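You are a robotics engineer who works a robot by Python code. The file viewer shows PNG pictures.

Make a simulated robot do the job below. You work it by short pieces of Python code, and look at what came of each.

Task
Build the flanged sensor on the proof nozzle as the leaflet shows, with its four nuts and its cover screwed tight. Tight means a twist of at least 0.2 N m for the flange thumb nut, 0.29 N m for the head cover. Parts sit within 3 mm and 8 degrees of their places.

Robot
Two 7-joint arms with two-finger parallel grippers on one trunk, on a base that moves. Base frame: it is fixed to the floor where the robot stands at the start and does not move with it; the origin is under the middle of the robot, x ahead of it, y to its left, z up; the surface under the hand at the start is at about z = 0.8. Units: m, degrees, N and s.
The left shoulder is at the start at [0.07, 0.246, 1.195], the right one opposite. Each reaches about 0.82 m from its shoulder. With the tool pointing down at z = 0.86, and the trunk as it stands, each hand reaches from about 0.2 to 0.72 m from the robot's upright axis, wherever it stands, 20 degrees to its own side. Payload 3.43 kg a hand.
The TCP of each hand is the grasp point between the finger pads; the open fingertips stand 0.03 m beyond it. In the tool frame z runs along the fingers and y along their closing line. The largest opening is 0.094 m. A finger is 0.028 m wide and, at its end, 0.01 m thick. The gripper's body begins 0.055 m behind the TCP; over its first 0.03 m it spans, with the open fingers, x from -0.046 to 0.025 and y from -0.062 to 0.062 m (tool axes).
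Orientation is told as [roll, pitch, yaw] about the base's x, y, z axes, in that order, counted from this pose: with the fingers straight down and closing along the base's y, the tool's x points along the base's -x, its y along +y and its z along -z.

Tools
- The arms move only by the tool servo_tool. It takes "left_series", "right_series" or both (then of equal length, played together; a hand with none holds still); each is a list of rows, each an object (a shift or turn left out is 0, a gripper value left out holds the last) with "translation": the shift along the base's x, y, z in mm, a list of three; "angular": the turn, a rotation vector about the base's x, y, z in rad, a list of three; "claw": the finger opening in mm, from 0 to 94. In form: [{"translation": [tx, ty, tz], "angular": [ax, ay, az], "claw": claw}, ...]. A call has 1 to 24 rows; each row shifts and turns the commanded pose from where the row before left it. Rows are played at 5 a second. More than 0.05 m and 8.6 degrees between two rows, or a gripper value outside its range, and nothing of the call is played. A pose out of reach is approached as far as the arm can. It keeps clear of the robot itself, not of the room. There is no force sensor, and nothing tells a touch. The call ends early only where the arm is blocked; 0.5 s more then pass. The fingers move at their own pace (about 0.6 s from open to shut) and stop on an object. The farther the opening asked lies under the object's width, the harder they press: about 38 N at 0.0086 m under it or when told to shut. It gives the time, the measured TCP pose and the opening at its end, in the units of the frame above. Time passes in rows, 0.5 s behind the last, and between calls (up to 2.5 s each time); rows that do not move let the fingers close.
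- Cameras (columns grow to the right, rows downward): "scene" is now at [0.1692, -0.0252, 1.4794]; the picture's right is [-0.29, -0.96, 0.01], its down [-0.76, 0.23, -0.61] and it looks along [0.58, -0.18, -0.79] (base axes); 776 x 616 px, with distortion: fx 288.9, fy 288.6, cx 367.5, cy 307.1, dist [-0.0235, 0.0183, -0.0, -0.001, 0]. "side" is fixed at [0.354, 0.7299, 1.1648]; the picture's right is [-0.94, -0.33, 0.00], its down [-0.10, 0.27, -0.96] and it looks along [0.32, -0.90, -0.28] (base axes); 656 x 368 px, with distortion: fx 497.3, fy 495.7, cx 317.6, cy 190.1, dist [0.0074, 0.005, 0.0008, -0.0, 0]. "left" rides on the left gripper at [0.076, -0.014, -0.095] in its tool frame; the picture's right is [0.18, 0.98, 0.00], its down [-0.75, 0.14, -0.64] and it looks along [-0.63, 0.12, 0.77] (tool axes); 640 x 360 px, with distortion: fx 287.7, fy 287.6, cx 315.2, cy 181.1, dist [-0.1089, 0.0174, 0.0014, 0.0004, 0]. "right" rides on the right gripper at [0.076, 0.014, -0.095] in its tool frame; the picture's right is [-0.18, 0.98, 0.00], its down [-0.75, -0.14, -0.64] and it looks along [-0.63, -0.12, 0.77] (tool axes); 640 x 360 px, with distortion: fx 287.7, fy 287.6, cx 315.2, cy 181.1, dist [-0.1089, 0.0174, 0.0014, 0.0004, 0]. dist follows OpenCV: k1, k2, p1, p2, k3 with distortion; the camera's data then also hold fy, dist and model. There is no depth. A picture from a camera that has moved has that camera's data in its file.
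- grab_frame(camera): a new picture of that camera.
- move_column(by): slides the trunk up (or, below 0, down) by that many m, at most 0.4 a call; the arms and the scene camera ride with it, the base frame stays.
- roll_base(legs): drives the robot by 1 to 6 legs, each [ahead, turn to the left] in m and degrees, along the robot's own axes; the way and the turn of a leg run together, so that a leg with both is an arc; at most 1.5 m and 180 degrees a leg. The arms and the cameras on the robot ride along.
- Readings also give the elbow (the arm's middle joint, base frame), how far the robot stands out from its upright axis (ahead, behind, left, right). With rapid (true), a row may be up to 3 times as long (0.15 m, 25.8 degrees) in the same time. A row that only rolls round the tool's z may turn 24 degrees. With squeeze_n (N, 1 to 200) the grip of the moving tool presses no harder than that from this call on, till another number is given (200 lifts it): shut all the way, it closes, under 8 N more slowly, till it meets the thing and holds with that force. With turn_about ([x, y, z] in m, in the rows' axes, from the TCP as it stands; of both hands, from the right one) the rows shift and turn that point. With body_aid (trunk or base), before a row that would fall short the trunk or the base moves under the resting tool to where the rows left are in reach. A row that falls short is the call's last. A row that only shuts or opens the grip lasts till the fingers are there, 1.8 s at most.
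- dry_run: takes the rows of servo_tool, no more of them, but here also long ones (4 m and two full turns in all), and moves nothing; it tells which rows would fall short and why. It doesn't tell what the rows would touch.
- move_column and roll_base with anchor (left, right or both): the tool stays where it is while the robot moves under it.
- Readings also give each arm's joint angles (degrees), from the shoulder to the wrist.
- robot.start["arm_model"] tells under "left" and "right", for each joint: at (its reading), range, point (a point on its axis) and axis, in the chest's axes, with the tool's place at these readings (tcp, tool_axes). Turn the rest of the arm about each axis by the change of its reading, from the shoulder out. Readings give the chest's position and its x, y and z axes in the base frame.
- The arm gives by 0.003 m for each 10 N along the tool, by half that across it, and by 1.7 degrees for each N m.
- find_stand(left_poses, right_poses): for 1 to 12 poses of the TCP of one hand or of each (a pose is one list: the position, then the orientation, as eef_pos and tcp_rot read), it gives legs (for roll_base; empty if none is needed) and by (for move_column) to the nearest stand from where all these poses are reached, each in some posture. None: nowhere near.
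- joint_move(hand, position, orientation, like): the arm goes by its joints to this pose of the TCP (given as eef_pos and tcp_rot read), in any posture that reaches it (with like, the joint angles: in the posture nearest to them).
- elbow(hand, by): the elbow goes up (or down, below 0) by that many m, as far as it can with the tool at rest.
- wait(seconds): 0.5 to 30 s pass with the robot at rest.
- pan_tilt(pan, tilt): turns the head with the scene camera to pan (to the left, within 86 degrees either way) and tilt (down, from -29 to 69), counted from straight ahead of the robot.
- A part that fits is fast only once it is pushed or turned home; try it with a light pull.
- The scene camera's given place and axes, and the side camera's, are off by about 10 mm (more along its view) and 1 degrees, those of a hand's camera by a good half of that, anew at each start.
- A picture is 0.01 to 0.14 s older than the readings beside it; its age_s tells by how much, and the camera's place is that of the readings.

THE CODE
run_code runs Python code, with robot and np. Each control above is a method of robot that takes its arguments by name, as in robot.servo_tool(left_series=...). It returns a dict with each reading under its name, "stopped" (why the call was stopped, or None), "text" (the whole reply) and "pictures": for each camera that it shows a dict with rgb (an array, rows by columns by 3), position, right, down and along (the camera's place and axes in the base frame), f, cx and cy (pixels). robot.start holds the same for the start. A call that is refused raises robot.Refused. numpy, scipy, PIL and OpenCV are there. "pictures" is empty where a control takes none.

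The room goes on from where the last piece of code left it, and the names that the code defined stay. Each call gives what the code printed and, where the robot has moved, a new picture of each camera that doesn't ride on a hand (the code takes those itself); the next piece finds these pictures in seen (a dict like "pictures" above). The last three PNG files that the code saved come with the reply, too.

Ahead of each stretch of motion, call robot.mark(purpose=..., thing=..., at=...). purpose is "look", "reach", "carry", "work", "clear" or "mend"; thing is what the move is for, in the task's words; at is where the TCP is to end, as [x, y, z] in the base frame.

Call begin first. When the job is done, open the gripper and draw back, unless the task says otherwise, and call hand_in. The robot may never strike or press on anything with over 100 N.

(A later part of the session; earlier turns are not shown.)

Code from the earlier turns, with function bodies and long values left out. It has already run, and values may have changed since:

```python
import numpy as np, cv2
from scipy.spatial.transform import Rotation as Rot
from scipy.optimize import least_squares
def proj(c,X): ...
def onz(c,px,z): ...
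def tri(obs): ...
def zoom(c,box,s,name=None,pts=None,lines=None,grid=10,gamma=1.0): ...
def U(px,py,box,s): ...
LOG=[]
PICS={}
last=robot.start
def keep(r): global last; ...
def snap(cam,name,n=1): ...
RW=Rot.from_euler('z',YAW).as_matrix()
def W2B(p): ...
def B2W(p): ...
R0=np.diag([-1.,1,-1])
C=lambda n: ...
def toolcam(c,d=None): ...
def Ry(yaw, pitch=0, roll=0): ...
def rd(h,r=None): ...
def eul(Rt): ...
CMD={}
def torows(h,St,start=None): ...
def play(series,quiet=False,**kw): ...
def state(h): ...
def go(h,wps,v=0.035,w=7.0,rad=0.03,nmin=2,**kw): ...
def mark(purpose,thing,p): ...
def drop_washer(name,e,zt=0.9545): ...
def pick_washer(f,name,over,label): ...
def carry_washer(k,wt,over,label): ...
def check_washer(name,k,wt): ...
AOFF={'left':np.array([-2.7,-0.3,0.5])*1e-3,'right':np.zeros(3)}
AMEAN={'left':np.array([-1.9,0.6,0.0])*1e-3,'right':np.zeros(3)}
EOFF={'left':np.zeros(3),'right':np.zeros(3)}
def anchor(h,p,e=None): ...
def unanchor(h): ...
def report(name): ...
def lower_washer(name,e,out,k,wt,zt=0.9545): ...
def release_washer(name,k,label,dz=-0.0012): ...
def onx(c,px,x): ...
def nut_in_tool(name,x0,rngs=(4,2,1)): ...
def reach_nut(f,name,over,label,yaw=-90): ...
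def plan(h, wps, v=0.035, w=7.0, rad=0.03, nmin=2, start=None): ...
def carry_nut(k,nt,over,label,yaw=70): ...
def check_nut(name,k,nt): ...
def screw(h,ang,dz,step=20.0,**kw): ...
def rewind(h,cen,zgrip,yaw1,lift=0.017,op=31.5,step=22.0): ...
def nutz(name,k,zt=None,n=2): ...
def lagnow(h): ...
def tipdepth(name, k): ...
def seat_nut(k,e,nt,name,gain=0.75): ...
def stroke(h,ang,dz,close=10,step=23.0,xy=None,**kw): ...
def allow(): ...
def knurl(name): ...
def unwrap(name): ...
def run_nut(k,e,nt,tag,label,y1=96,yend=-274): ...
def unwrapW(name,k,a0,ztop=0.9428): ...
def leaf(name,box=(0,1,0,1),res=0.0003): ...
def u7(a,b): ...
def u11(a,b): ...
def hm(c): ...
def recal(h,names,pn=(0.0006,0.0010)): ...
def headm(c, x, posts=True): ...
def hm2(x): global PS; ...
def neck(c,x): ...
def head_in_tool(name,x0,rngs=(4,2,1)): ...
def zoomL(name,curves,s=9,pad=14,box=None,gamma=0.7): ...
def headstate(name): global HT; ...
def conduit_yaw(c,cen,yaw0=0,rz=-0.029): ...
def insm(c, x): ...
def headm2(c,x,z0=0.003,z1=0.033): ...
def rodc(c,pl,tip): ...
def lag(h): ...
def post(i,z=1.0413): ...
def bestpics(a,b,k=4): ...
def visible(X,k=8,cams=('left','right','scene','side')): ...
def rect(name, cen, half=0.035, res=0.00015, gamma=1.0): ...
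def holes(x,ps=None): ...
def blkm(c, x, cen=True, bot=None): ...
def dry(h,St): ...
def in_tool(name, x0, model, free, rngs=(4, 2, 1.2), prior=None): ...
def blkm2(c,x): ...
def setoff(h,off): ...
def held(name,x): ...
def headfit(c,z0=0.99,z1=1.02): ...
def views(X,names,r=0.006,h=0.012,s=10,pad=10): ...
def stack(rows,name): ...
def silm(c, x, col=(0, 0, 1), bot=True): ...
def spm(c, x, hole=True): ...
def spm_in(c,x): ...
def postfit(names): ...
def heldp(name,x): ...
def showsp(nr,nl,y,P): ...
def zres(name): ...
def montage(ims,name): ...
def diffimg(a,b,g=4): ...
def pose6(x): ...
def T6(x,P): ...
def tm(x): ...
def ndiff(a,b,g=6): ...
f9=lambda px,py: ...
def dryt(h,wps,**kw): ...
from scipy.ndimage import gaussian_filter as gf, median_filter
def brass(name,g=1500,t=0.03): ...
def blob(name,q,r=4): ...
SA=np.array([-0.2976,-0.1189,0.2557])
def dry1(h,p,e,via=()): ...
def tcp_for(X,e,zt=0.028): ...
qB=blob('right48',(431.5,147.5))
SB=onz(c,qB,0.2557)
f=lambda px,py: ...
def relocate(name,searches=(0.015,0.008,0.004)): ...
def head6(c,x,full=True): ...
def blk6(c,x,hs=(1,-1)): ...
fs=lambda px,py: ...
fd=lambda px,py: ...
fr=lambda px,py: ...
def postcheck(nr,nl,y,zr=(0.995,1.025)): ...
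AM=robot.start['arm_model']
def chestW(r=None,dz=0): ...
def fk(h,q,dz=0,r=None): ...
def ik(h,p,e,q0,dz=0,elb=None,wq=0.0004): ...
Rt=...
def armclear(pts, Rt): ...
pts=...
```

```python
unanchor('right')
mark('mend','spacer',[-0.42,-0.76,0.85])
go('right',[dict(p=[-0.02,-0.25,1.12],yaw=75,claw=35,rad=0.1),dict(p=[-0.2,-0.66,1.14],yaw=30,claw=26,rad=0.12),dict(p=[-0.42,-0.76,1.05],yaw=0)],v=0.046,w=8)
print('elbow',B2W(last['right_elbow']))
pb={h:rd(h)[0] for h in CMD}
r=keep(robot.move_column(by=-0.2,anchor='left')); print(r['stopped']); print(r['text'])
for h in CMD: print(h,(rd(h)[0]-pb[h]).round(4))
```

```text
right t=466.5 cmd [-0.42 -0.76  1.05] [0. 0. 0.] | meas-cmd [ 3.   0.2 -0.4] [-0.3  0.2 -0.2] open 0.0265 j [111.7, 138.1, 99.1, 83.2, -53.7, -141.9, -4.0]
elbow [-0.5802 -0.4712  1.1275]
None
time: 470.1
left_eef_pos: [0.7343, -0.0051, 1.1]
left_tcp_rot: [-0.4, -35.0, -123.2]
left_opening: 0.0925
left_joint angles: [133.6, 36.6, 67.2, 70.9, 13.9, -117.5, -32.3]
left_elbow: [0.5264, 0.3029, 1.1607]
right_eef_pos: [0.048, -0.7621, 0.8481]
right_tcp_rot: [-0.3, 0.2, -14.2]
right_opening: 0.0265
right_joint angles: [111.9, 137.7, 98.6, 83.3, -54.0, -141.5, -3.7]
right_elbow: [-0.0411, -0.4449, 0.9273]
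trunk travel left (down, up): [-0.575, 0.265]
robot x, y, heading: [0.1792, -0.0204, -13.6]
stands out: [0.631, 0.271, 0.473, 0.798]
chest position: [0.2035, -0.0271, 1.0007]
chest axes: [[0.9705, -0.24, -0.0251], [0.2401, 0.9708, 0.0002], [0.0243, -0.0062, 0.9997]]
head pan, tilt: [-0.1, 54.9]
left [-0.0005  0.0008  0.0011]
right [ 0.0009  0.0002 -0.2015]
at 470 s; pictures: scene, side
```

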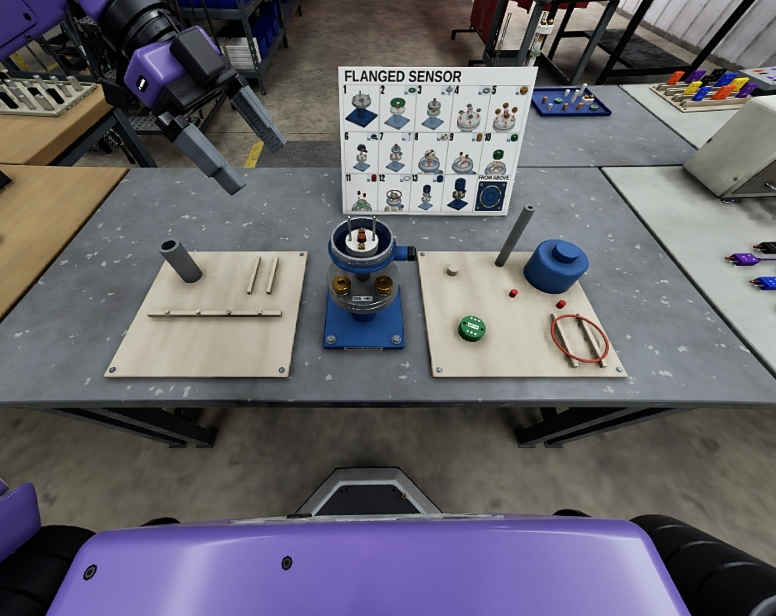

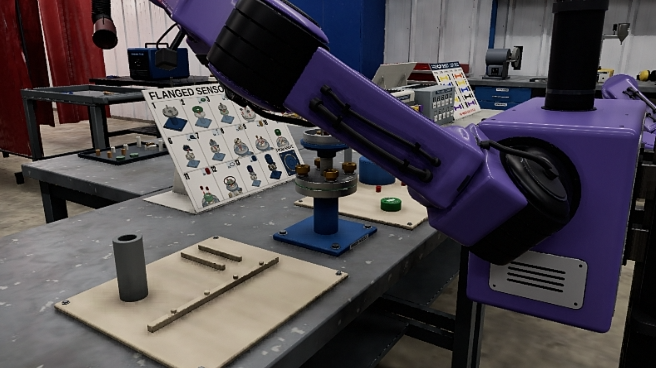

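```python
CMD['right']['p']=CMD['right']['p']+[0,0,-0.2]; state('right'); state('left')
def short(t): return t.replace('right hand would fall short: ','').replace('; with body_aid the robot looks for a place from which the rows are in reach','').replace(' (1 is at the shoulder)','')
for nm,S in(('A',SA),('B',SB)):
    for e in [(0,0,0),(0,0,45),(0,0,90),(0,-15,90),(0,-15,70)]:
        for dz in(0,0.02):
            print(nm,e,dz,short(dry1('right',tcp_for(S+[0,0,dz],e),e)))
```

```text
right t=470.1 cmd [-0.42 -0.76  0.85] [0. 0. 0.] | meas-cmd [ 3.9  0.4 -1.9] [-0.3  0.2 -0.2] open 0.0265 j [111.9, 137.7, 98.6, 83.3, -54.0, -141.5, -3.7]
left t=470.1 cmd [0.067  0.1397 1.1   ] [   0.  -35. -110.] | meas-cmd [-0.3  1.3 -0. ] [-0.4  0.   0.8] open 0.0925 j [133.6, 36.6, 67.2, 70.9, 13.9, -117.5, -32.3]
A (0, 0, 0) 0 every row is in reach
A (0, 0, 0) 0.02 every row is in reach
A (0, 0, 45) 0 every row is in reach
A (0, 0, 45) 0.02 every row is in reach
A (0, 0, 90) 0 every row is in reach
A (0, 0, 90) 0.02 every row is in reach
A (0, -15, 90) 0 row 1 (row 1: the arm would meet the robot's body; short by 0.005 m and 0.0 degrees; no clear posture reaches the last pose from here; it does with the base -0.2 m ahead and 0.0 to the left and the trunk moved by -0.15)
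A (0, -15, 90) 0.02 every row is in reach
A (0, -15, 70) 0 row 1 (row 1: the arm would meet the robot's body; short by 0.005 m and 0.0 degrees; no clear posture reaches the last pose from here; it does with the base -0.2 m ahead and 0.0 to the left and the trunk moved by -0.15)
A (0, -15, 70) 0.02 every row is in reach
B (0, 0, 0) 0 row 1 (row 1: the arm would meet the robot's body; short by 0.006 m and 0.0 degrees; no clear posture reaches the last pose from here; it does with the base 0.2 m ahead and 0.0 to the left and the trunk moved by -0.15)
B (0, 0, 0) 0.02 row 1 (row 1: the arm would meet the robot's body; short by 0.003 m and 0.0 degrees; no clear posture reaches the last pose from here; it does with the base 0.1 m ahead and 0.0 to the left; it does with the tool turned by [13.0, 8.0, 0.0] degrees about the base axes)
B (0, 0, 45) 0 row 1 (row 1: the arm would meet the robot's body; short by 0.008 m and 0.0 degrees; no clear posture reaches the last pose from here; it does with the base 0.2 m ahead and 0.0 to the left and the trunk moved by -0.15)
B (0, 0, 45) 0.02 row 1 (row 1: the arm would meet the robot's body; short by 0.007 m and 0.0 degrees; no clear posture reaches the last pose from here; it does with the base 0.1 m ahead and 0.0 to the left; it does with the tool turned by [13.0, 8.0, 0.0] degrees about the base axes)
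B (0, 0, 90) 0 row 1 (row 1: the arm would meet the robot's body; short by 0.008 m and 1.0 degrees; no clear posture reaches the last pose from here; it does with the base 0.2 m ahead and 0.0 to the left and the trunk moved by -0.15)
B (0, 0, 90) 0.02 every row is in reach
B (0, -15, 90) 0 row 1 (row 1: the arm would meet the robot's body; short by 0.012 m and 1.0 degrees; no clear posture reaches the last pose from here; it does with the base 0.2 m ahead and 0.0 to the left and the trunk moved by -0.15)
B (0, -15, 90) 0.02 every row is in reach
B (0, -15, 70) 0 row 1 (row 1: joint 2 at its end; short by 0.011 m and 1.0 degrees; no clear posture reaches the last pose from here; it does with the base 0.2 m ahead and 0.0 to the left and the trunk moved by -0.15)
B (0, -15, 70) 0.02 every row is in reach
at 470 s; pictures: scene, side
```

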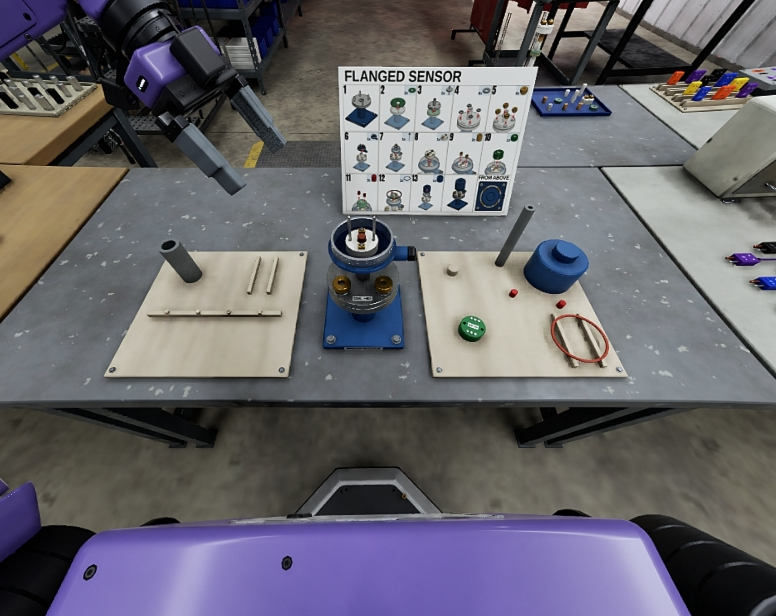

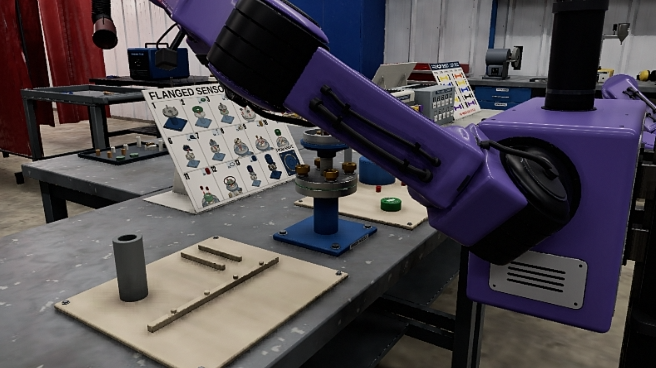

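```python
import re
def lowest(xy,e,z=0.225,via=None):
    tip=np.r_[xy[:2],z]; p=tcp_for(tip,e,0.0305); v=[(p+[0,0,0.08],e)] if via is None else via+[(p+[0,0,0.08],e)]
    t=dry1('right',p,e,v); m=re.search(r'row ([\d, ]+) \(row \d+: (.*?); short by ([\d.]+) m and ([\d.]+)',t)
    return (round(z+float(m.group(3)),3),m.group(1),m.group(2)[:22],m.group(4)) if m else t[:60]
for nm,xy in(('A',SA),('mid',[-0.40,-0.15]),('mid2',[-0.48,-0.18]),('B',SB),('B out',SB+[0,-0.02,0]),('B out2',SB+[0,-0.04,0]),('B out3',SB+[0,-0.07,0])):
    print(nm,[lowest(xy,e) for e in[(0,0,0),(0,0,90)]])
```

```text
A [(0.253, '2', 'the arm would meet the', '0.0'), (0.254, '2', 'the arm would meet the', '0.0')]
mid [(0.255, '2', 'the arm would meet the', '0.0'), (0.255, '2', 'the arm would meet the', '0.0')]
mid2 [(0.257, '2', 'the arm would meet the', '0.0'), (0.257, '2', 'the arm would meet the', '0.0')]
B [(0.23, '1, 2', 'the arm would meet the', '0.0'), (0.23, '1, 2', 'the arm would meet the', '1.0')]
B out [(0.258, '2', 'the arm would meet the', '0.0'), (0.259, '2', 'the arm would meet the', '0.0')]
B out2 [(0.258, '2', 'the arm would meet the', '0.0'), (0.259, '2', 'the arm would meet the', '0.0')]
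B out3 [(0.258, '2', 'the arm would meet the', '0.0'), (0.258, '2', 'the arm would meet the', '0.0')]
at 470 s; pictures: scene, side
```

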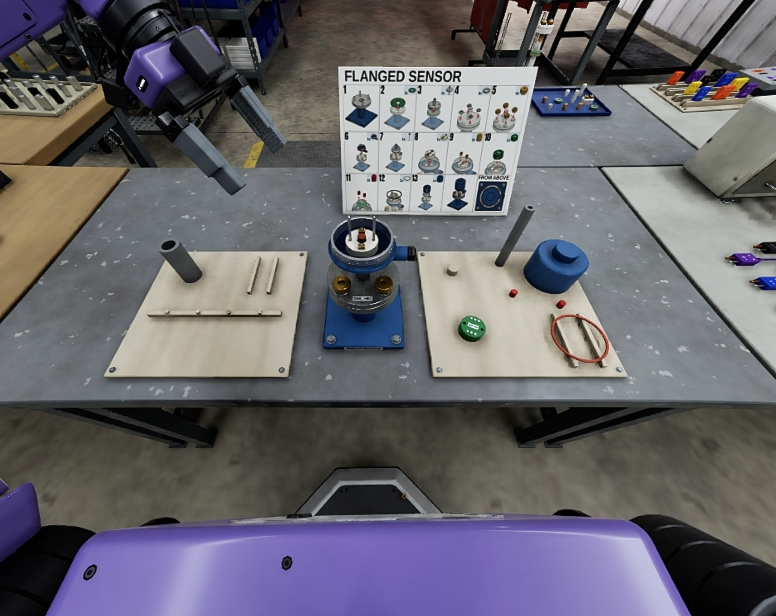

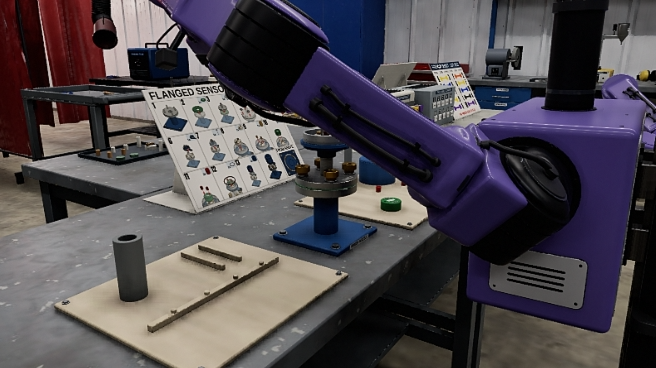

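```python
wps=[dict(p=[-0.52,-0.72,0.60],yaw=25,rad=0.12),dict(p=[-0.56,-0.50,0.40],yaw=60,rad=0.1),dict(p=[-0.572,-0.27,0.365],yaw=88,rad=0.03),dict(p=[-0.575,-0.205,0.345],yaw=90,v=0.02)]
print(dryt('right',wps,v=0.04))
St=plan('right',wps,v=0.04); print(len(St))
mark('mend','spacer',SB+[0,0,0.035])
k=int(np.argmin(np.linalg.norm(St[:,:3]-[-0.56,-0.50,0.42],axis=1))); print(k)
```

```text
every row is in reach
26
14
at 470 s; pictures: scene, side
```

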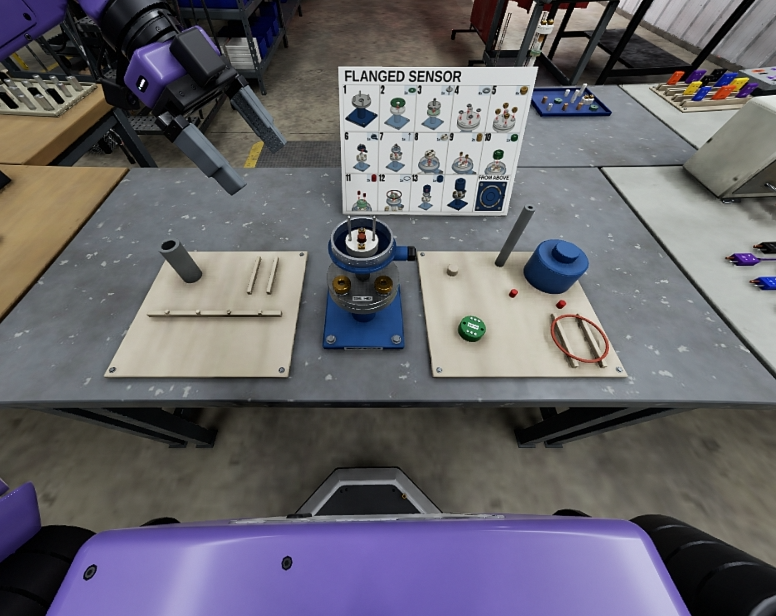

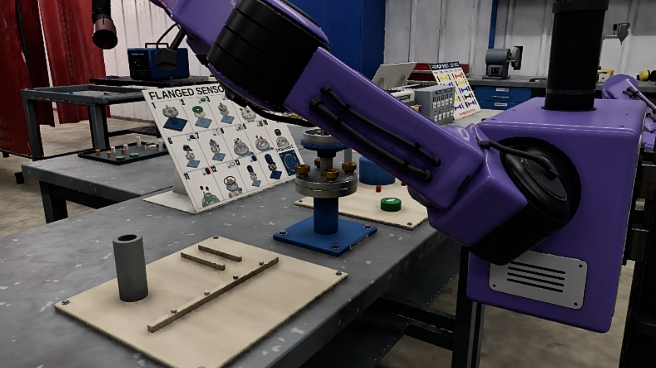

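```python
def elb(): 
    E=B2W(last['right_elbow']); print('elbow',E.round(3),'clear',round(armclear(*fk('right',last['right_joint angles'])),3)); return E
go('right',wps[:2],v=0.04); E=elb(); snap('right','right63',4)
assert E[0]<-0.29
go('right',wps[2:],v=0.035); E=elb(); snap('right','right64',6)
montage([zoom(PICS['right63'],(0,0,640,360),1.45,gamma=0.6,grid=40),zoom(PICS['right64'],(0,0,640,360),1.45,gamma=0.6,grid=40)],'a.png')
zoom(PICS['right64'],(230,40,400,220),6,'b.png',gamma=0.6)
```

```text
right t=474.5 cmd [-0.56 -0.5   0.4 ] [ 0.  0. 60.] | meas-cmd [ 3.  -0.3  0.2] [-0.2  0.7 -0.1] open 0.0265 j [104.4, 135.6, -2.7, 82.6, -111.2, -7.4, -80.7]
elbow [-0.592 -0.457  0.915] clear 0.209
right t=477.0 cmd [-0.575 -0.205  0.345] [ 0.  0. 90.] | meas-cmd [  12.9 -182.4   36.4] [  0.4  -0.4 -16.2] open 0.0265 j [106.7, 148.6, -6.2, 89.9, -166.0, -15.2, -47.9]
elbow [-0.626 -0.408  0.894] clear 0.208
at 477 s; pictures: scene, side, a.png, b.png
```

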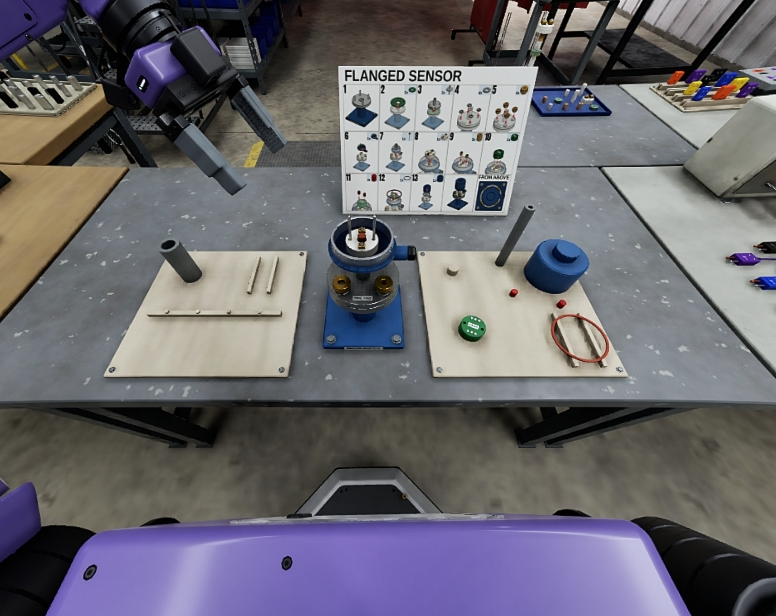

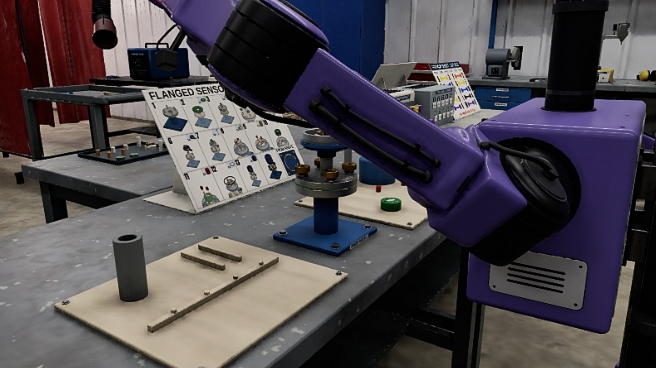

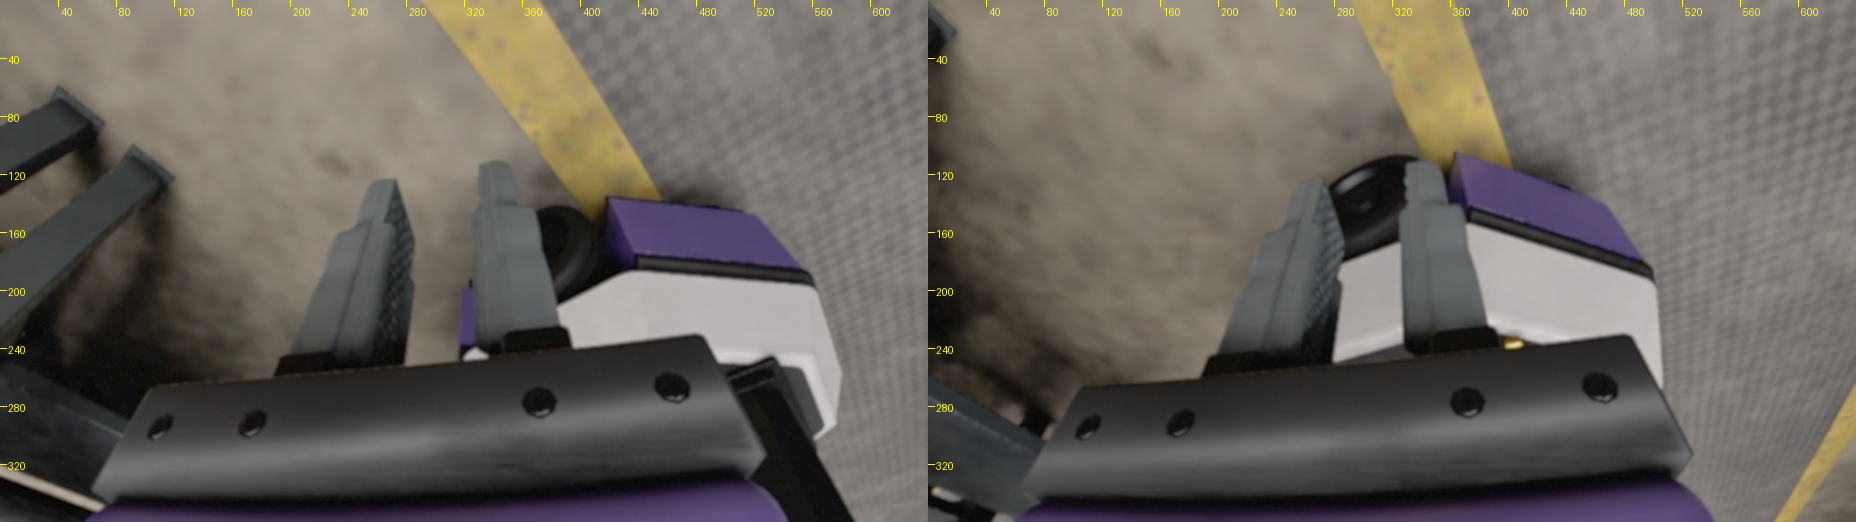

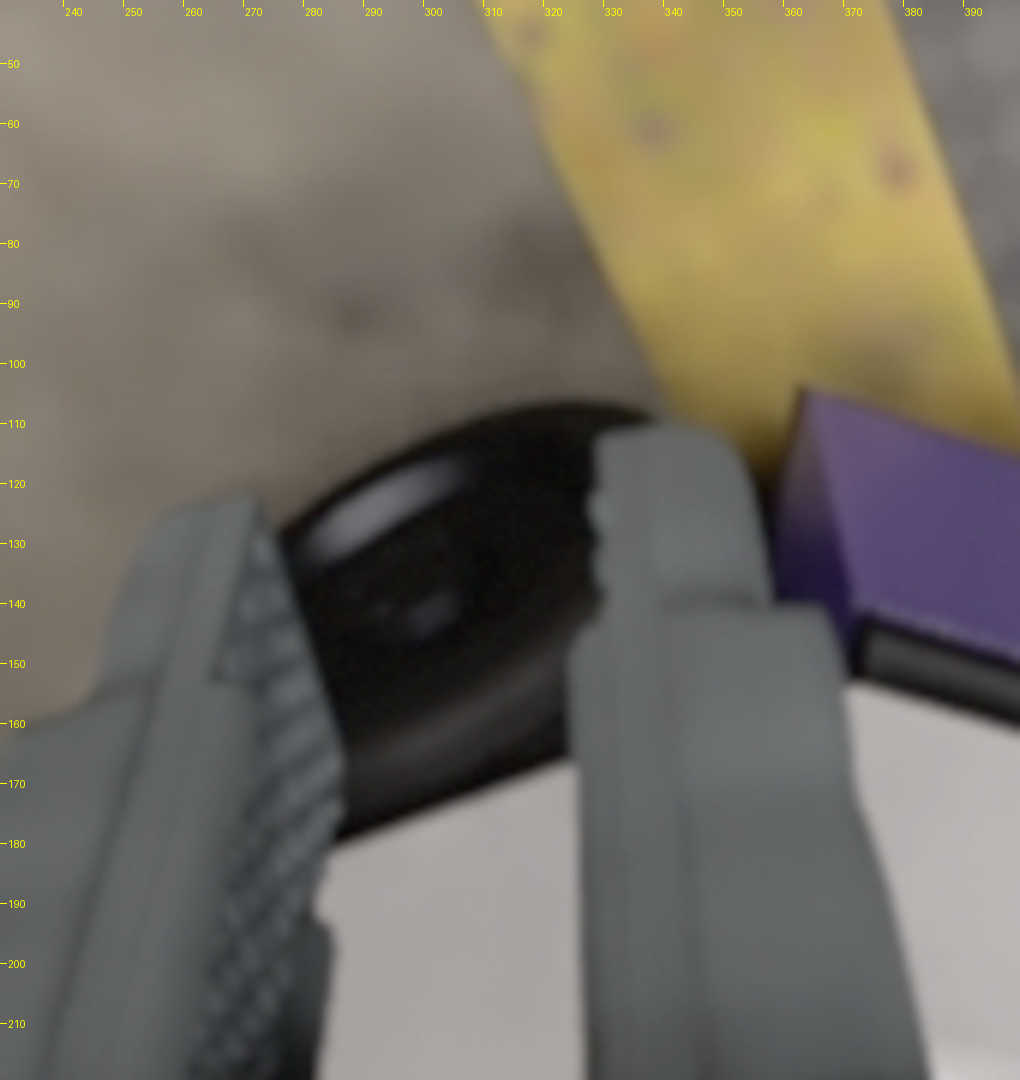

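```python
print(last['text'])
lo,hi=np.array(AM['right']['range']).T; rng=np.random.default_rng(0)
def sols(p,e,n=40):
    out=[]
    for i in range(n):
        q,pts,ep,er=ik('right',np.array(p),e,rng.uniform(lo+15,hi-15),0,None,wq=0.00005)
        if ep<0.002 and er<0.5: out.append((np.minimum(q-lo,hi-q).min(),q,pts[3]))
    return sorted(out,key=lambda s:-s[0])
def jpath(q0,q1):
    cl=[];tp=[]
    for s in np.linspace(0,1,21):
        pts,Rt=fk('right',np.array(q0)*(1-s)+np.array(q1)*s); cl.append(armclear(pts,Rt)); tp.append(pts[7])
    tp=np.array(tp); d=tp[-1]-tp[0]; d/=np.linalg.norm(d)+1e-9; off=np.linalg.norm((tp-tp[0])-np.outer((tp-tp[0])@d,d),axis=1).max()
    return round(min(cl),3),round(off,3),tp[:,2].min().round(3)
q0=last['right_joint angles']
for yaw in(60,90,120):
    print('yaw',yaw)
    for m,q,E in sols([-0.6,-0.19,0.32],(0,0,yaw),24)[:7]: print(round(m),q.round(0),E.round(2),jpath(q0,q))
```

```text
time: 477.0
left_eef_pos: [0.7341, -0.0058, 1.0994]
left_tcp_rot: [-0.4, -35.0, -123.2]
left_opening: 0.0925
left_joint angles: [133.6, 36.5, 67.2, 70.9, 14.0, -117.5, -32.3]
left_elbow: [0.524, 0.3019, 1.1583]
right_eef_pos: [-0.0036, -0.3656, 0.3814]
right_tcp_rot: [0.4, -0.4, 59.8]
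right_opening: 0.0265
right_joint angles: [106.7, 148.6, -6.2, 89.9, -166.0, -15.2, -47.9]
right_elbow: [-0.0704, -0.37, 0.8941]
right hand out of reach, approached as far as the arm can: row 5 (row 5: joint 2, 5 at its end (1 is at the shoulder); short by 0.013 m and 1.0 degrees)
right joints allow a turn about the tool's z of: [220.0, -120.0]
trunk travel left (down, up): [-0.575, 0.265]
robot x, y, heading: [0.1792, -0.0204, -13.6]
stands out: [0.631, 0.271, 0.473, 0.476]
chest position: [0.2029, -0.0276, 0.9997]
chest axes: [[0.9704, -0.24, -0.0251], [0.2401, 0.9708, 0.0], [0.0243, -0.006, 0.9997]]
head pan, tilt: [-0.1, 54.9]
yaw 60
46 [  -2.   29.   59.   76.  -38.   63. -126.] [-0.43 -0.37  0.73] (np.float64(0.089), np.float64(0.162), np.float64(0.305))
43 [  -5.   31.   64.   76.  -39.   61. -129.] [-0.44 -0.38  0.74] (np.float64(0.095), np.float64(0.164), np.float64(0.305))
41 [  -8.   32.   68.   76.  -40.   61. -131.] [-0.45 -0.38  0.74] (np.float64(0.1), np.float64(0.166), np.float64(0.306))
36 [ -14.   33.   77.   76.  -43.   58. -136.] [-0.47 -0.39  0.75] (np.float64(0.111), np.float64(0.171), np.float64(0.306))
36 [  14.   13.   27.   76.  -24.   68. -105.] [-0.36 -0.31  0.71] (np.float64(0.036), np.float64(0.15), np.float64(0.301))
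35 [  15.   12.   26.   76.  -23.   68. -104.] [-0.36 -0.3   0.71] (np.float64(0.034), np.float64(0.149), np.float64(0.301))
33 [  15.   10.   24.   76.  -22.   68. -102.] [-0.35 -0.3   0.71] (np.float64(0.03), np.float64(0.148), np.float64(0.301))
yaw 90
26 [  18.    3.   15.   76.  -17.   68. -125.] [-0.34 -0.27  0.71] (np.float64(0.015), np.float64(0.142), np.float64(0.3))
24 [  18.    1.   12.   76.  -15.   68. -122.] [-0.34 -0.25  0.71] (np.float64(0.01), np.float64(0.139), np.float64(0.3))
12 [  19.  -11.   -1.   76.   -7.   67. -110.] [-0.34 -0.2   0.72] (np.float64(-0.006), np.float64(0.125), np.float64(0.299))
9 [  19.   -3.    8.   76. -155.  -68.   99.] [-0.34 -0.24  0.71] (np.float64(0.004), np.float64(0.12), np.float64(0.305))
9 [-52.  22. 138.  76. 147. -36.  -0.] [-0.61 -0.35  0.81] (np.float64(0.12), np.float64(0.242), np.float64(0.312))
8 [-35.  32. 110.  76. 156. -48.  23.] [-0.54 -0.39  0.78] (np.float64(0.132), np.float64(0.198), np.float64(0.313))
2 [ 18. -21. -13.  76.   1.  64. -98.] [-0.35 -0.16  0.73] (np.float64(-0.016), np.float64(0.109), np.float64(0.3))
yaw 120
25 [-41.  30. 119.  76. -50.  45. 144.] [-0.56 -0.38  0.79] (np.float64(0.133), np.float64(0.214), np.float64(0.306))
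12 [-20.  34.  86.  76. -45.  56. 160.] [-0.49 -0.39  0.75] (np.float64(0.12), np.float64(0.177), np.float64(0.306))
10 [  19.   -5.    5.   76. -154.  -68.   71.] [-0.34 -0.23  0.71] (np.float64(0.001), np.float64(0.12), np.float64(0.305))
7 [-13.  33.  77.  76. -42.  58. 165.] [-0.47 -0.39  0.75] (np.float64(0.11), np.float64(0.171), np.float64(0.306))
1 [ -5.  31.  64.  76. -39.  61. 171.] [-0.44 -0.38  0.74] (np.float64(0.096), np.float64(0.164), np.float64(0.305))
1 [  18.  -22.  -15.   76.    2.   63. -127.] [-0.35 -0.15  0.73] (np.float64(-0.016), np.float64(0.106), np.float64(0.3))
1 [  18.  -22.  -15.   76.    2.   63. -127.] [-0.35 -0.15  0.73] (np.float64(-0.016), np.float64(0.106), np.float64(0.3))
at 477 s; pictures: none, as the robot has not moved
```

```python
def jmove(h,p,e,like):
    Rb=RW@Ry(e[2],e[1],e[0]); ori=Rot.from_matrix(Rb@R0).as_euler('xyz',degrees=True)
    r=keep(robot.joint_move(hand=h,position=[float(a) for a in W2B(p).round(5)],orientation=[float(a) for a in ori.round(3)],like=[float(a) for a in np.round(like,1)]))
    CMD[h]=dict(p=np.array(p,float),e=np.array(e,float),claw=CMD[h]['claw']); AOFF[h]=np.zeros(3); AMEAN[h]=np.zeros(3); EOFF[h]=np.zeros(3)
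    print(r['stopped']); state(h); return r
_play=play
def play(series,quiet=False,**kw):
    n=max(len(s) for s in series.values()); series={h:np.vstack([s]+[s[-1:]]*(n-len(s))) for h,s in series.items()}
    nch=int(np.ceil(n/24)); cuts=np.linspace(0,n,nch+1).round().astype(int)
    for a,b in zip(cuts[:-1],cuts[1:]):
        r=keep(robot.servo_tool(**{h+'_series':torows(h,s[a:b]) for h,s in series.items()},**kw))
        m=re.search(r'out of reach.*?: row (\d+)',r['text']); bb=b if m is None else a+int(m.group(1))
        for h,s in series.items(): k=s[bb-1]; CMD[h]=dict(p=k[:3].copy(),e=k[3:6].copy(),claw=k[6])
        LOG[-1]['cmd']={h:dict(CMD[h]) for h in CMD}
        if r['stopped'] or m:
            print('STOPPED',r['stopped'],[l for l in r['text'].split('\n') if 'reach' in l or 'block' in l]); [state(h) for h in series]; raise RuntimeError('stopped')
    if not quiet:
        for h in series: state(h)
    return r
pt=np.array([-0.575,-0.235,0.365]); et=(0,0,62)
q1,pts,ep,er=ik('right',pt+[-0.022,0,0.005],et,np.array([-10,36,70,85,-42,62,-133.]),0,np.array([-0.46,-0.41,0.76]),wq=0.0001); print(q1.round(0),pts[3].round(2),jpath(q0,q1))
print(np.array([fk('right',np.array(q0)*(1-s)+q1*s)[0][7] for s in np.linspace(0,1,7)]).round(2))
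r=jmove('right',pt,et,q1); elb()
snap('right','right65',6)
zoom(PICS['right65'],(0,0,640,360),2.5,'a.png',gamma=0.6,grid=40)
```

```text
[  -8.   45.   69.   92.  -45.   64. -136.] [-0.44 -0.44  0.78] (np.float64(0.124), np.float64(0.139), np.float64(0.36))
[[-0.58 -0.39  0.37]
 [-0.59 -0.54  0.45]
 [-0.53 -0.61  0.49]
 [-0.45 -0.59  0.48]
 [-0.43 -0.51  0.42]
 [-0.48 -0.38  0.37]
 [-0.6  -0.23  0.37]]
Traceback (most recent call last):
  File "code148", line 24, in <module>
    r=jmove('right',pt,et,q1); elb()
  File "code148", line 4, in jmove
    r=keep(robot.joint_move(hand=h,position=[float(a) for a in W2B(p).round(5)],orientation=[float(a) for a in ori.round(3)],like=[float(a) for a in np.round(like,1)]))
           ~~~~~~~~~~~~~~~~^^^^^^^^^^^^^^^^^^^^^^^^^^^^^^^^^^^^^^^^^^^^^^^^^^^^^^^^^^^^^^^^^^^^^^^^^^^^^^^^^^^^^^^^^^^^^^^^^^^^^^^^^^^^^^^^^^^^^^^^^^^^^^^^^^^^^^^^^^^^
Refused: it found no way there; nothing moved
at 477 s; pictures: scene, side
```

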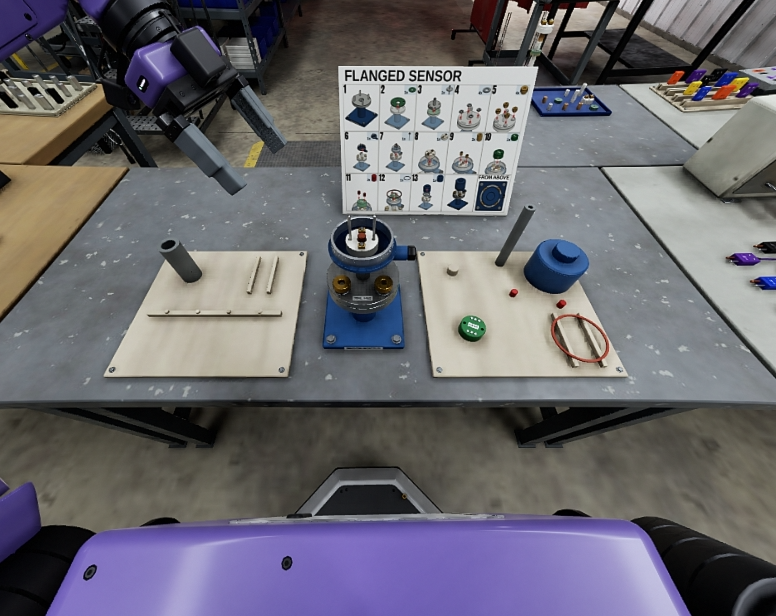

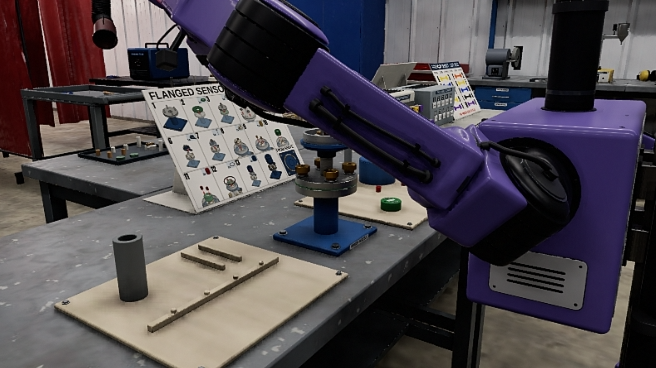

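```python
qm=0.52*np.array(q0)+0.48*q1; pts,Rt=fk('right',qm); em=eul(Rt); print(qm.round(0),pts[7].round(3),em.round(0))
r=jmove('right',pts[7]+[0.02,0,-0.003],em,qm); elb()
print(jpath(last['right_joint angles'],q1))
r=jmove('right',pt,et,q1); elb()
snap('right','right65',6)
zoom(PICS['right65'],(0,0,640,360),2.5,'a.png',gamma=0.6,grid=40)
```

```text
[  52.   99.   30.   91. -108.   23.  -90.] [-0.461 -0.6    0.481] [-11.   2.  90.]
None
right t=479.1 cmd [-0.4408 -0.6004  0.4776] [-10.9   1.8  89.7] | meas-cmd [-0.5  0.5  0.3] [ 0.3  0.1 -0.2] open 0.0265 j [57.6, 96.1, 22.0, 88.9, -105.6, 26.2, -92.1]
elbow [-0.427 -0.547  0.985] clear 0.209
(np.float64(0.118), np.float64(0.088), np.float64(0.36))
None
right t=481.4 cmd [-0.575 -0.235  0.365] [ 0.  0. 62.] | meas-cmd [-0.5 -0.4 -0.5] [ 0.  -0.1 -0.1] open 0.0265 j [-2.9, 42.3, 62.4, 89.3, -45.1, 64.7, -131.3]
elbow [-0.423 -0.431  0.764] clear 0.157
at 481 s; pictures: scene, side, a.png
```

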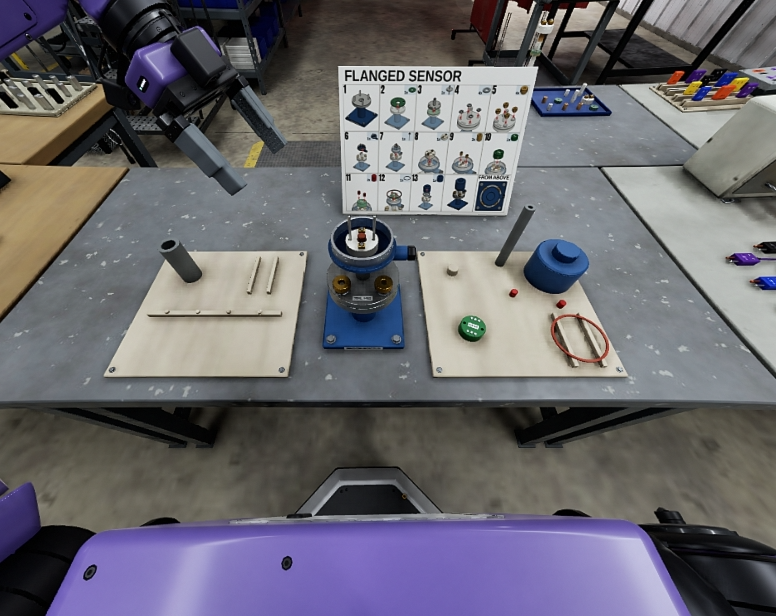

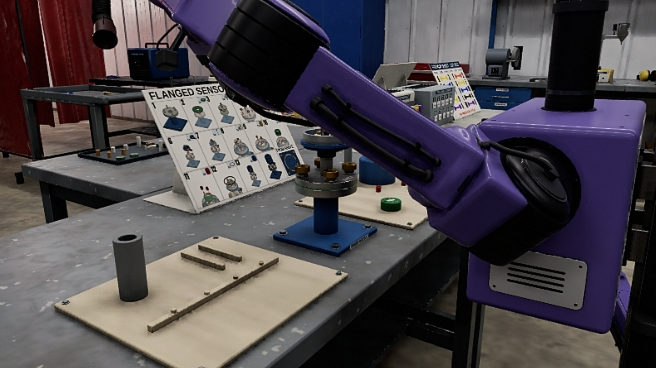

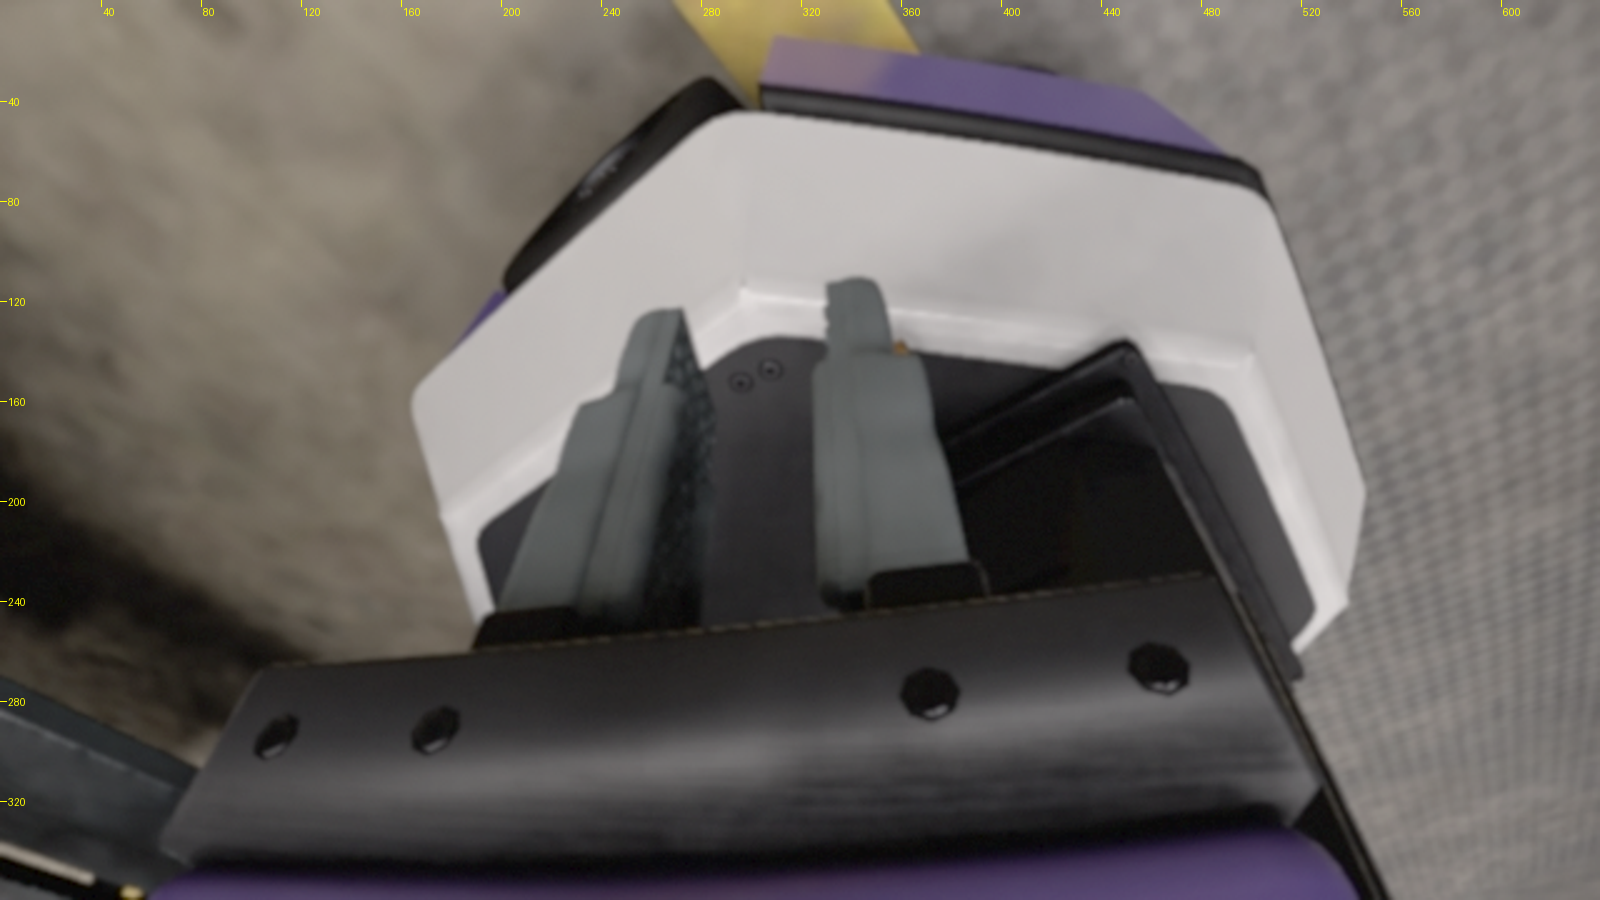

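```python
q64=blob('right64',(404,237),6); X,res_=tri([(C('right48'),qB),(C('right64'),q64),(C('right65'),(356,143))]); print(q64,X,res_)
print(onz(C('right65'),(356,143),0.26),onz(C('right64'),q64,0.26),onz(C('right48'),qB,0.26))
def seeat(X,p,e,name='right65'):
    tc=toolcam(PICS[name]); Rt=Ry(e[2],e[1],e[0]); return proj(tc,(np.array(X)-p)@Rt)[0].round(0)
ph=np.array([X[0]-0.008,X[1]-0.020,0.325]); print(seeat(X,ph,(0,0,62)))
wps=[dict(p=ph,claw=36)]; print(dryt('right',wps))
```

```text
[403.7964 236.9089] [-0.5741 -0.1747  0.2598] [[0.2, -0.0], [-0.4, -0.6], [0.1, 1.1]]
[-0.5747 -0.1758  0.26  ] [-0.5743 -0.1737  0.26  ] [-0.5734 -0.1749  0.26  ]
[319. 140.]
every row is in reach
at 481 s; pictures: scene, side
```

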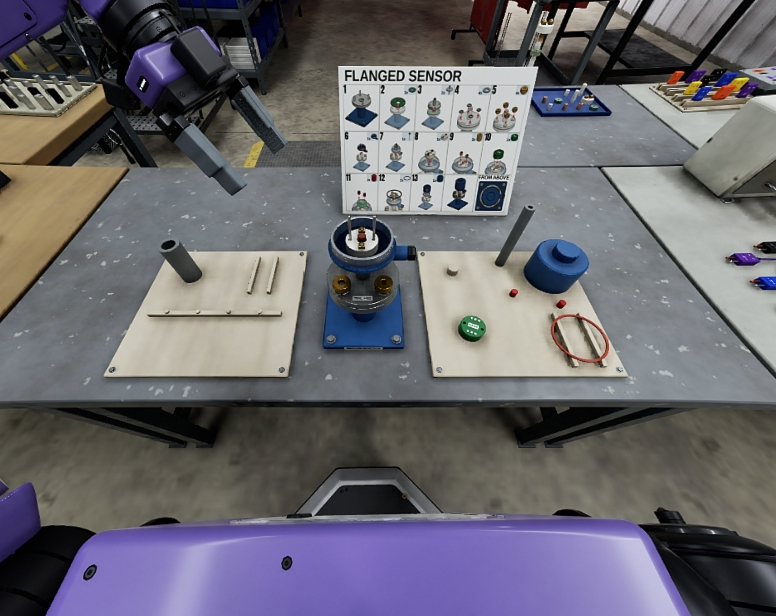

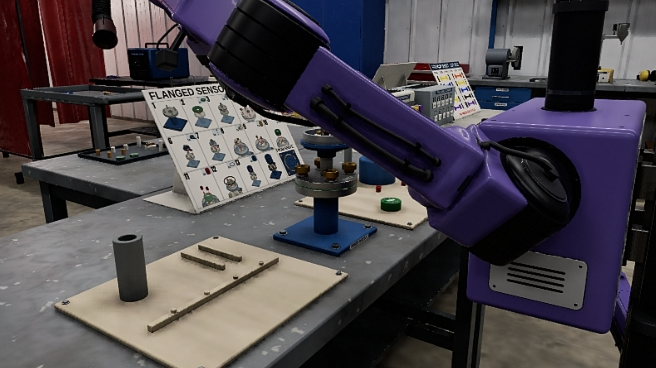

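```python
SB=X.copy()
go('right',wps,v=0.02); elb()
snap('right','right66',8)
montage([zoom(PICS['right66'],(150,30,520,260),2.7,gamma=0.6,grid=20),zoom(PICS['right66'],(290,112,350,168),11,gamma=0.6)],'a.png')
```

```text
right t=483.4 cmd [-0.5821 -0.1947  0.325 ] [ 0.  0. 62.] | meas-cmd [ 0.6 -0.9 -1.2] [ 0.2 -0.1  0.1] open 0.0354 j [-4.3, 30.8, 62.8, 75.8, -40.5, 61.6, -129.1]
elbow [-0.431 -0.378  0.732] clear 0.16
at 483 s; pictures: scene, side, a.png
```

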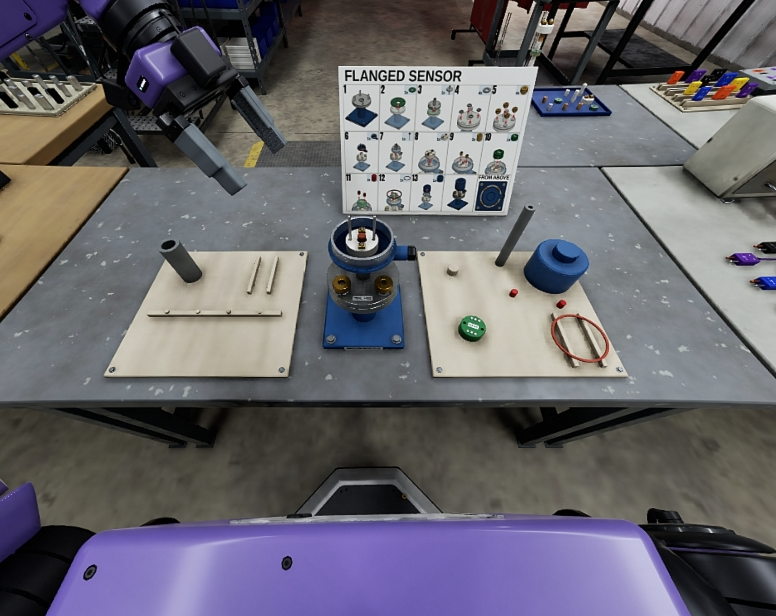

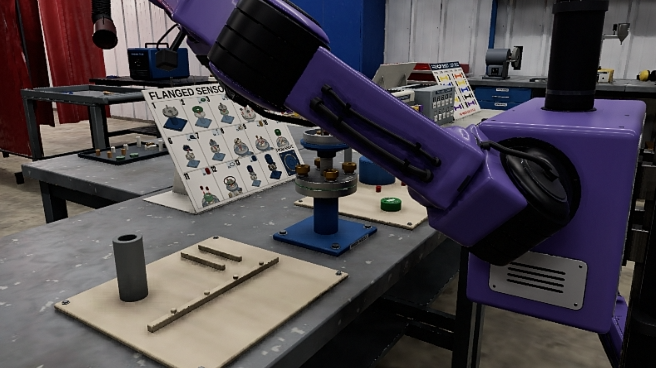

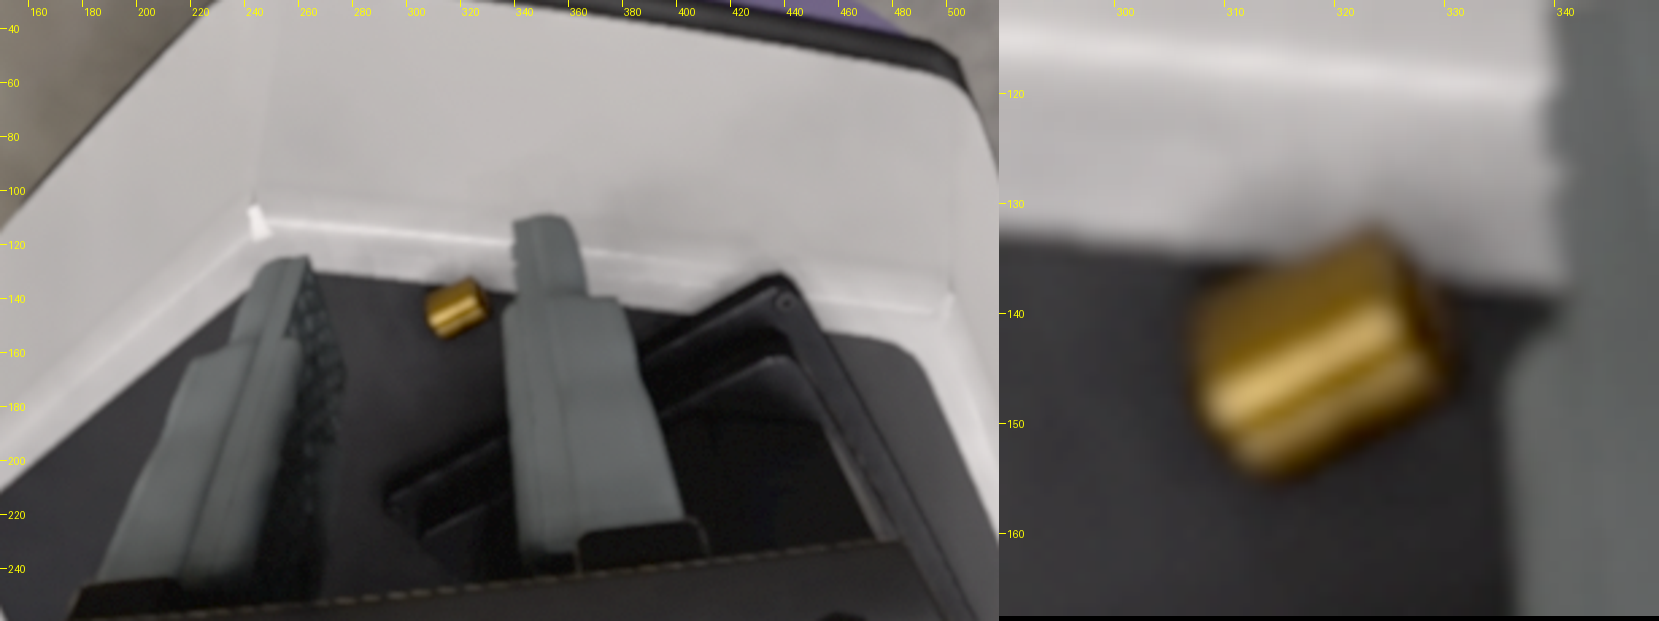

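```python
def cylhull(c,cen,axv,r=0.006,L=0.012,n=40):
    axv=np.array(axv,float); axv/=np.linalg.norm(axv); a=np.cross(axv,[0.3,0.2,1]); a/=np.linalg.norm(a); b=np.cross(axv,a); t=np.linspace(0,2*np.pi,n,endpoint=False)[:,None]
    ring=r*(np.cos(t)*a+np.sin(t)*b); return np.vstack([cen+ring+axv*L/2,cen+ring-axv*L/2])
def cylmask(c,cen,axv,box,r=0.006,L=0.012,s=6,blur=1.1):
    q=(proj(c,cylhull(c,cen,axv,r,L))-box[:2]+0.5)*s-0.5; m=np.zeros(((box[3]-box[1])*s,(box[2]-box[0])*s),np.uint8)
    cv2.fillConvexPoly(m,cv2.convexHull((q*16).round().astype(np.int32)),255,cv2.LINE_AA,4)
    m=gf(m.astype(float)/255,blur*s); return cv2.resize(m,(box[2]-box[0],box[3]-box[1]),interpolation=cv2.INTER_AREA)
def sat(c,box):
    A=c['rgbf'][box[1]:box[3],box[0]:box[2]]; y=(A[...,0]-A[...,2])/(A[...,0]+12); return np.clip((y-np.median(y)-0.03)/0.55,0,1)
def lying(names,x0,free,pitch=0.02):
    D=[]
    for n in names:
        c=C(n); q=proj(c,x0[:3])[0].round().astype(int); box=np.r_[q-20,q+20]; D.append((c,box,sat(c,box)))
    x0=np.array(x0,float)
    def full(y): x=x0.copy(); x[free]=y; return x
    def res(y):
        x=full(y); return np.concatenate([(cylmask(c,x[:3],[np.cos(x[3]),np.sin(x[3]),-pitch],box,x[4],x[5])-S).ravel() for c,box,S in D])
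    sc=np.array([1e-3,1e-3,1e-3,0.1,1e-3,1e-3])[free]
    r=least_squares(lambda z:res(x0[free]+(z-10)*sc),np.full(len(free),10.),diff_step=0.01); return full(x0[free]+(r.x-10)*sc)
c=C('right66'); X=onz(c,(318.7,143.7),0.26)
xl=lying(['right66'],np.r_[X,0,0.006,0.012],[0,1,3,4,5]); print(xl,np.degrees(xl[3]))
hl=onz(c,np.array([(309,149),(325,141)]),0.265); d=hl[0]-hl[1]; print('highlight dir',np.degrees(np.arctan2(d[1],d[0])))
ft=onz(c,np.array([U(390,497,(150,30),2.7),U(778,272,(150,30),2.7)]),0.262); print('column foot edge',ft)
for roll in(0,5,8,12,16):
    for pitch in(0,-20,20):
        e=(roll,pitch,np.degrees(xl[3])); p=tcp_for(xl[:3]+[0,0,0.012],e,0.027); print(roll,pitch,short(dry1('right',p,e,[(p+[0,-0.015,0.03],e)]))[:100])
```

```text
[-0.5727 -0.1737  0.26   -0.1583  0.0057  0.0124] -9.069626567132351
highlight dir -7.430235429168244
column foot edge [[-0.5189 -0.1361  0.262 ]
 [-0.6384 -0.1373  0.262 ]]
0 0 row 2 (row 2: the arm would meet the robot's body; short by 0.013 m and 0.0 degrees; no clear postur
0 -20 row 2 (row 2: the arm would meet the robot's body; short by 0.025 m and 0.0 degrees; no clear postur
0 20 every row is in reach
5 0 every row is in reach
5 -20 row 2 (row 2: the arm would meet the robot's body; short by 0.006 m and 0.0 degrees; no clear postur
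5 20 every row is in reach
8 0 every row is in reach
8 -20 every row is in reach
8 20 every row is in reach
12 0 every row is in reach
12 -20 row 2 (row 2: the arm would meet the robot's body; short by 0.003 m and 0.0 degrees; no clear postur
12 20 every row is in reach
16 0 every row is in reach
16 -20 row 2 (row 2: the arm would meet the robot's body; short by 0.004 m and 0.0 degrees; no clear postur
16 20 row 2 (row 2: the arm would meet the robot's body; short by 0.004 m and 0.0 degrees; no clear postur
at 483 s; pictures: scene, side
```

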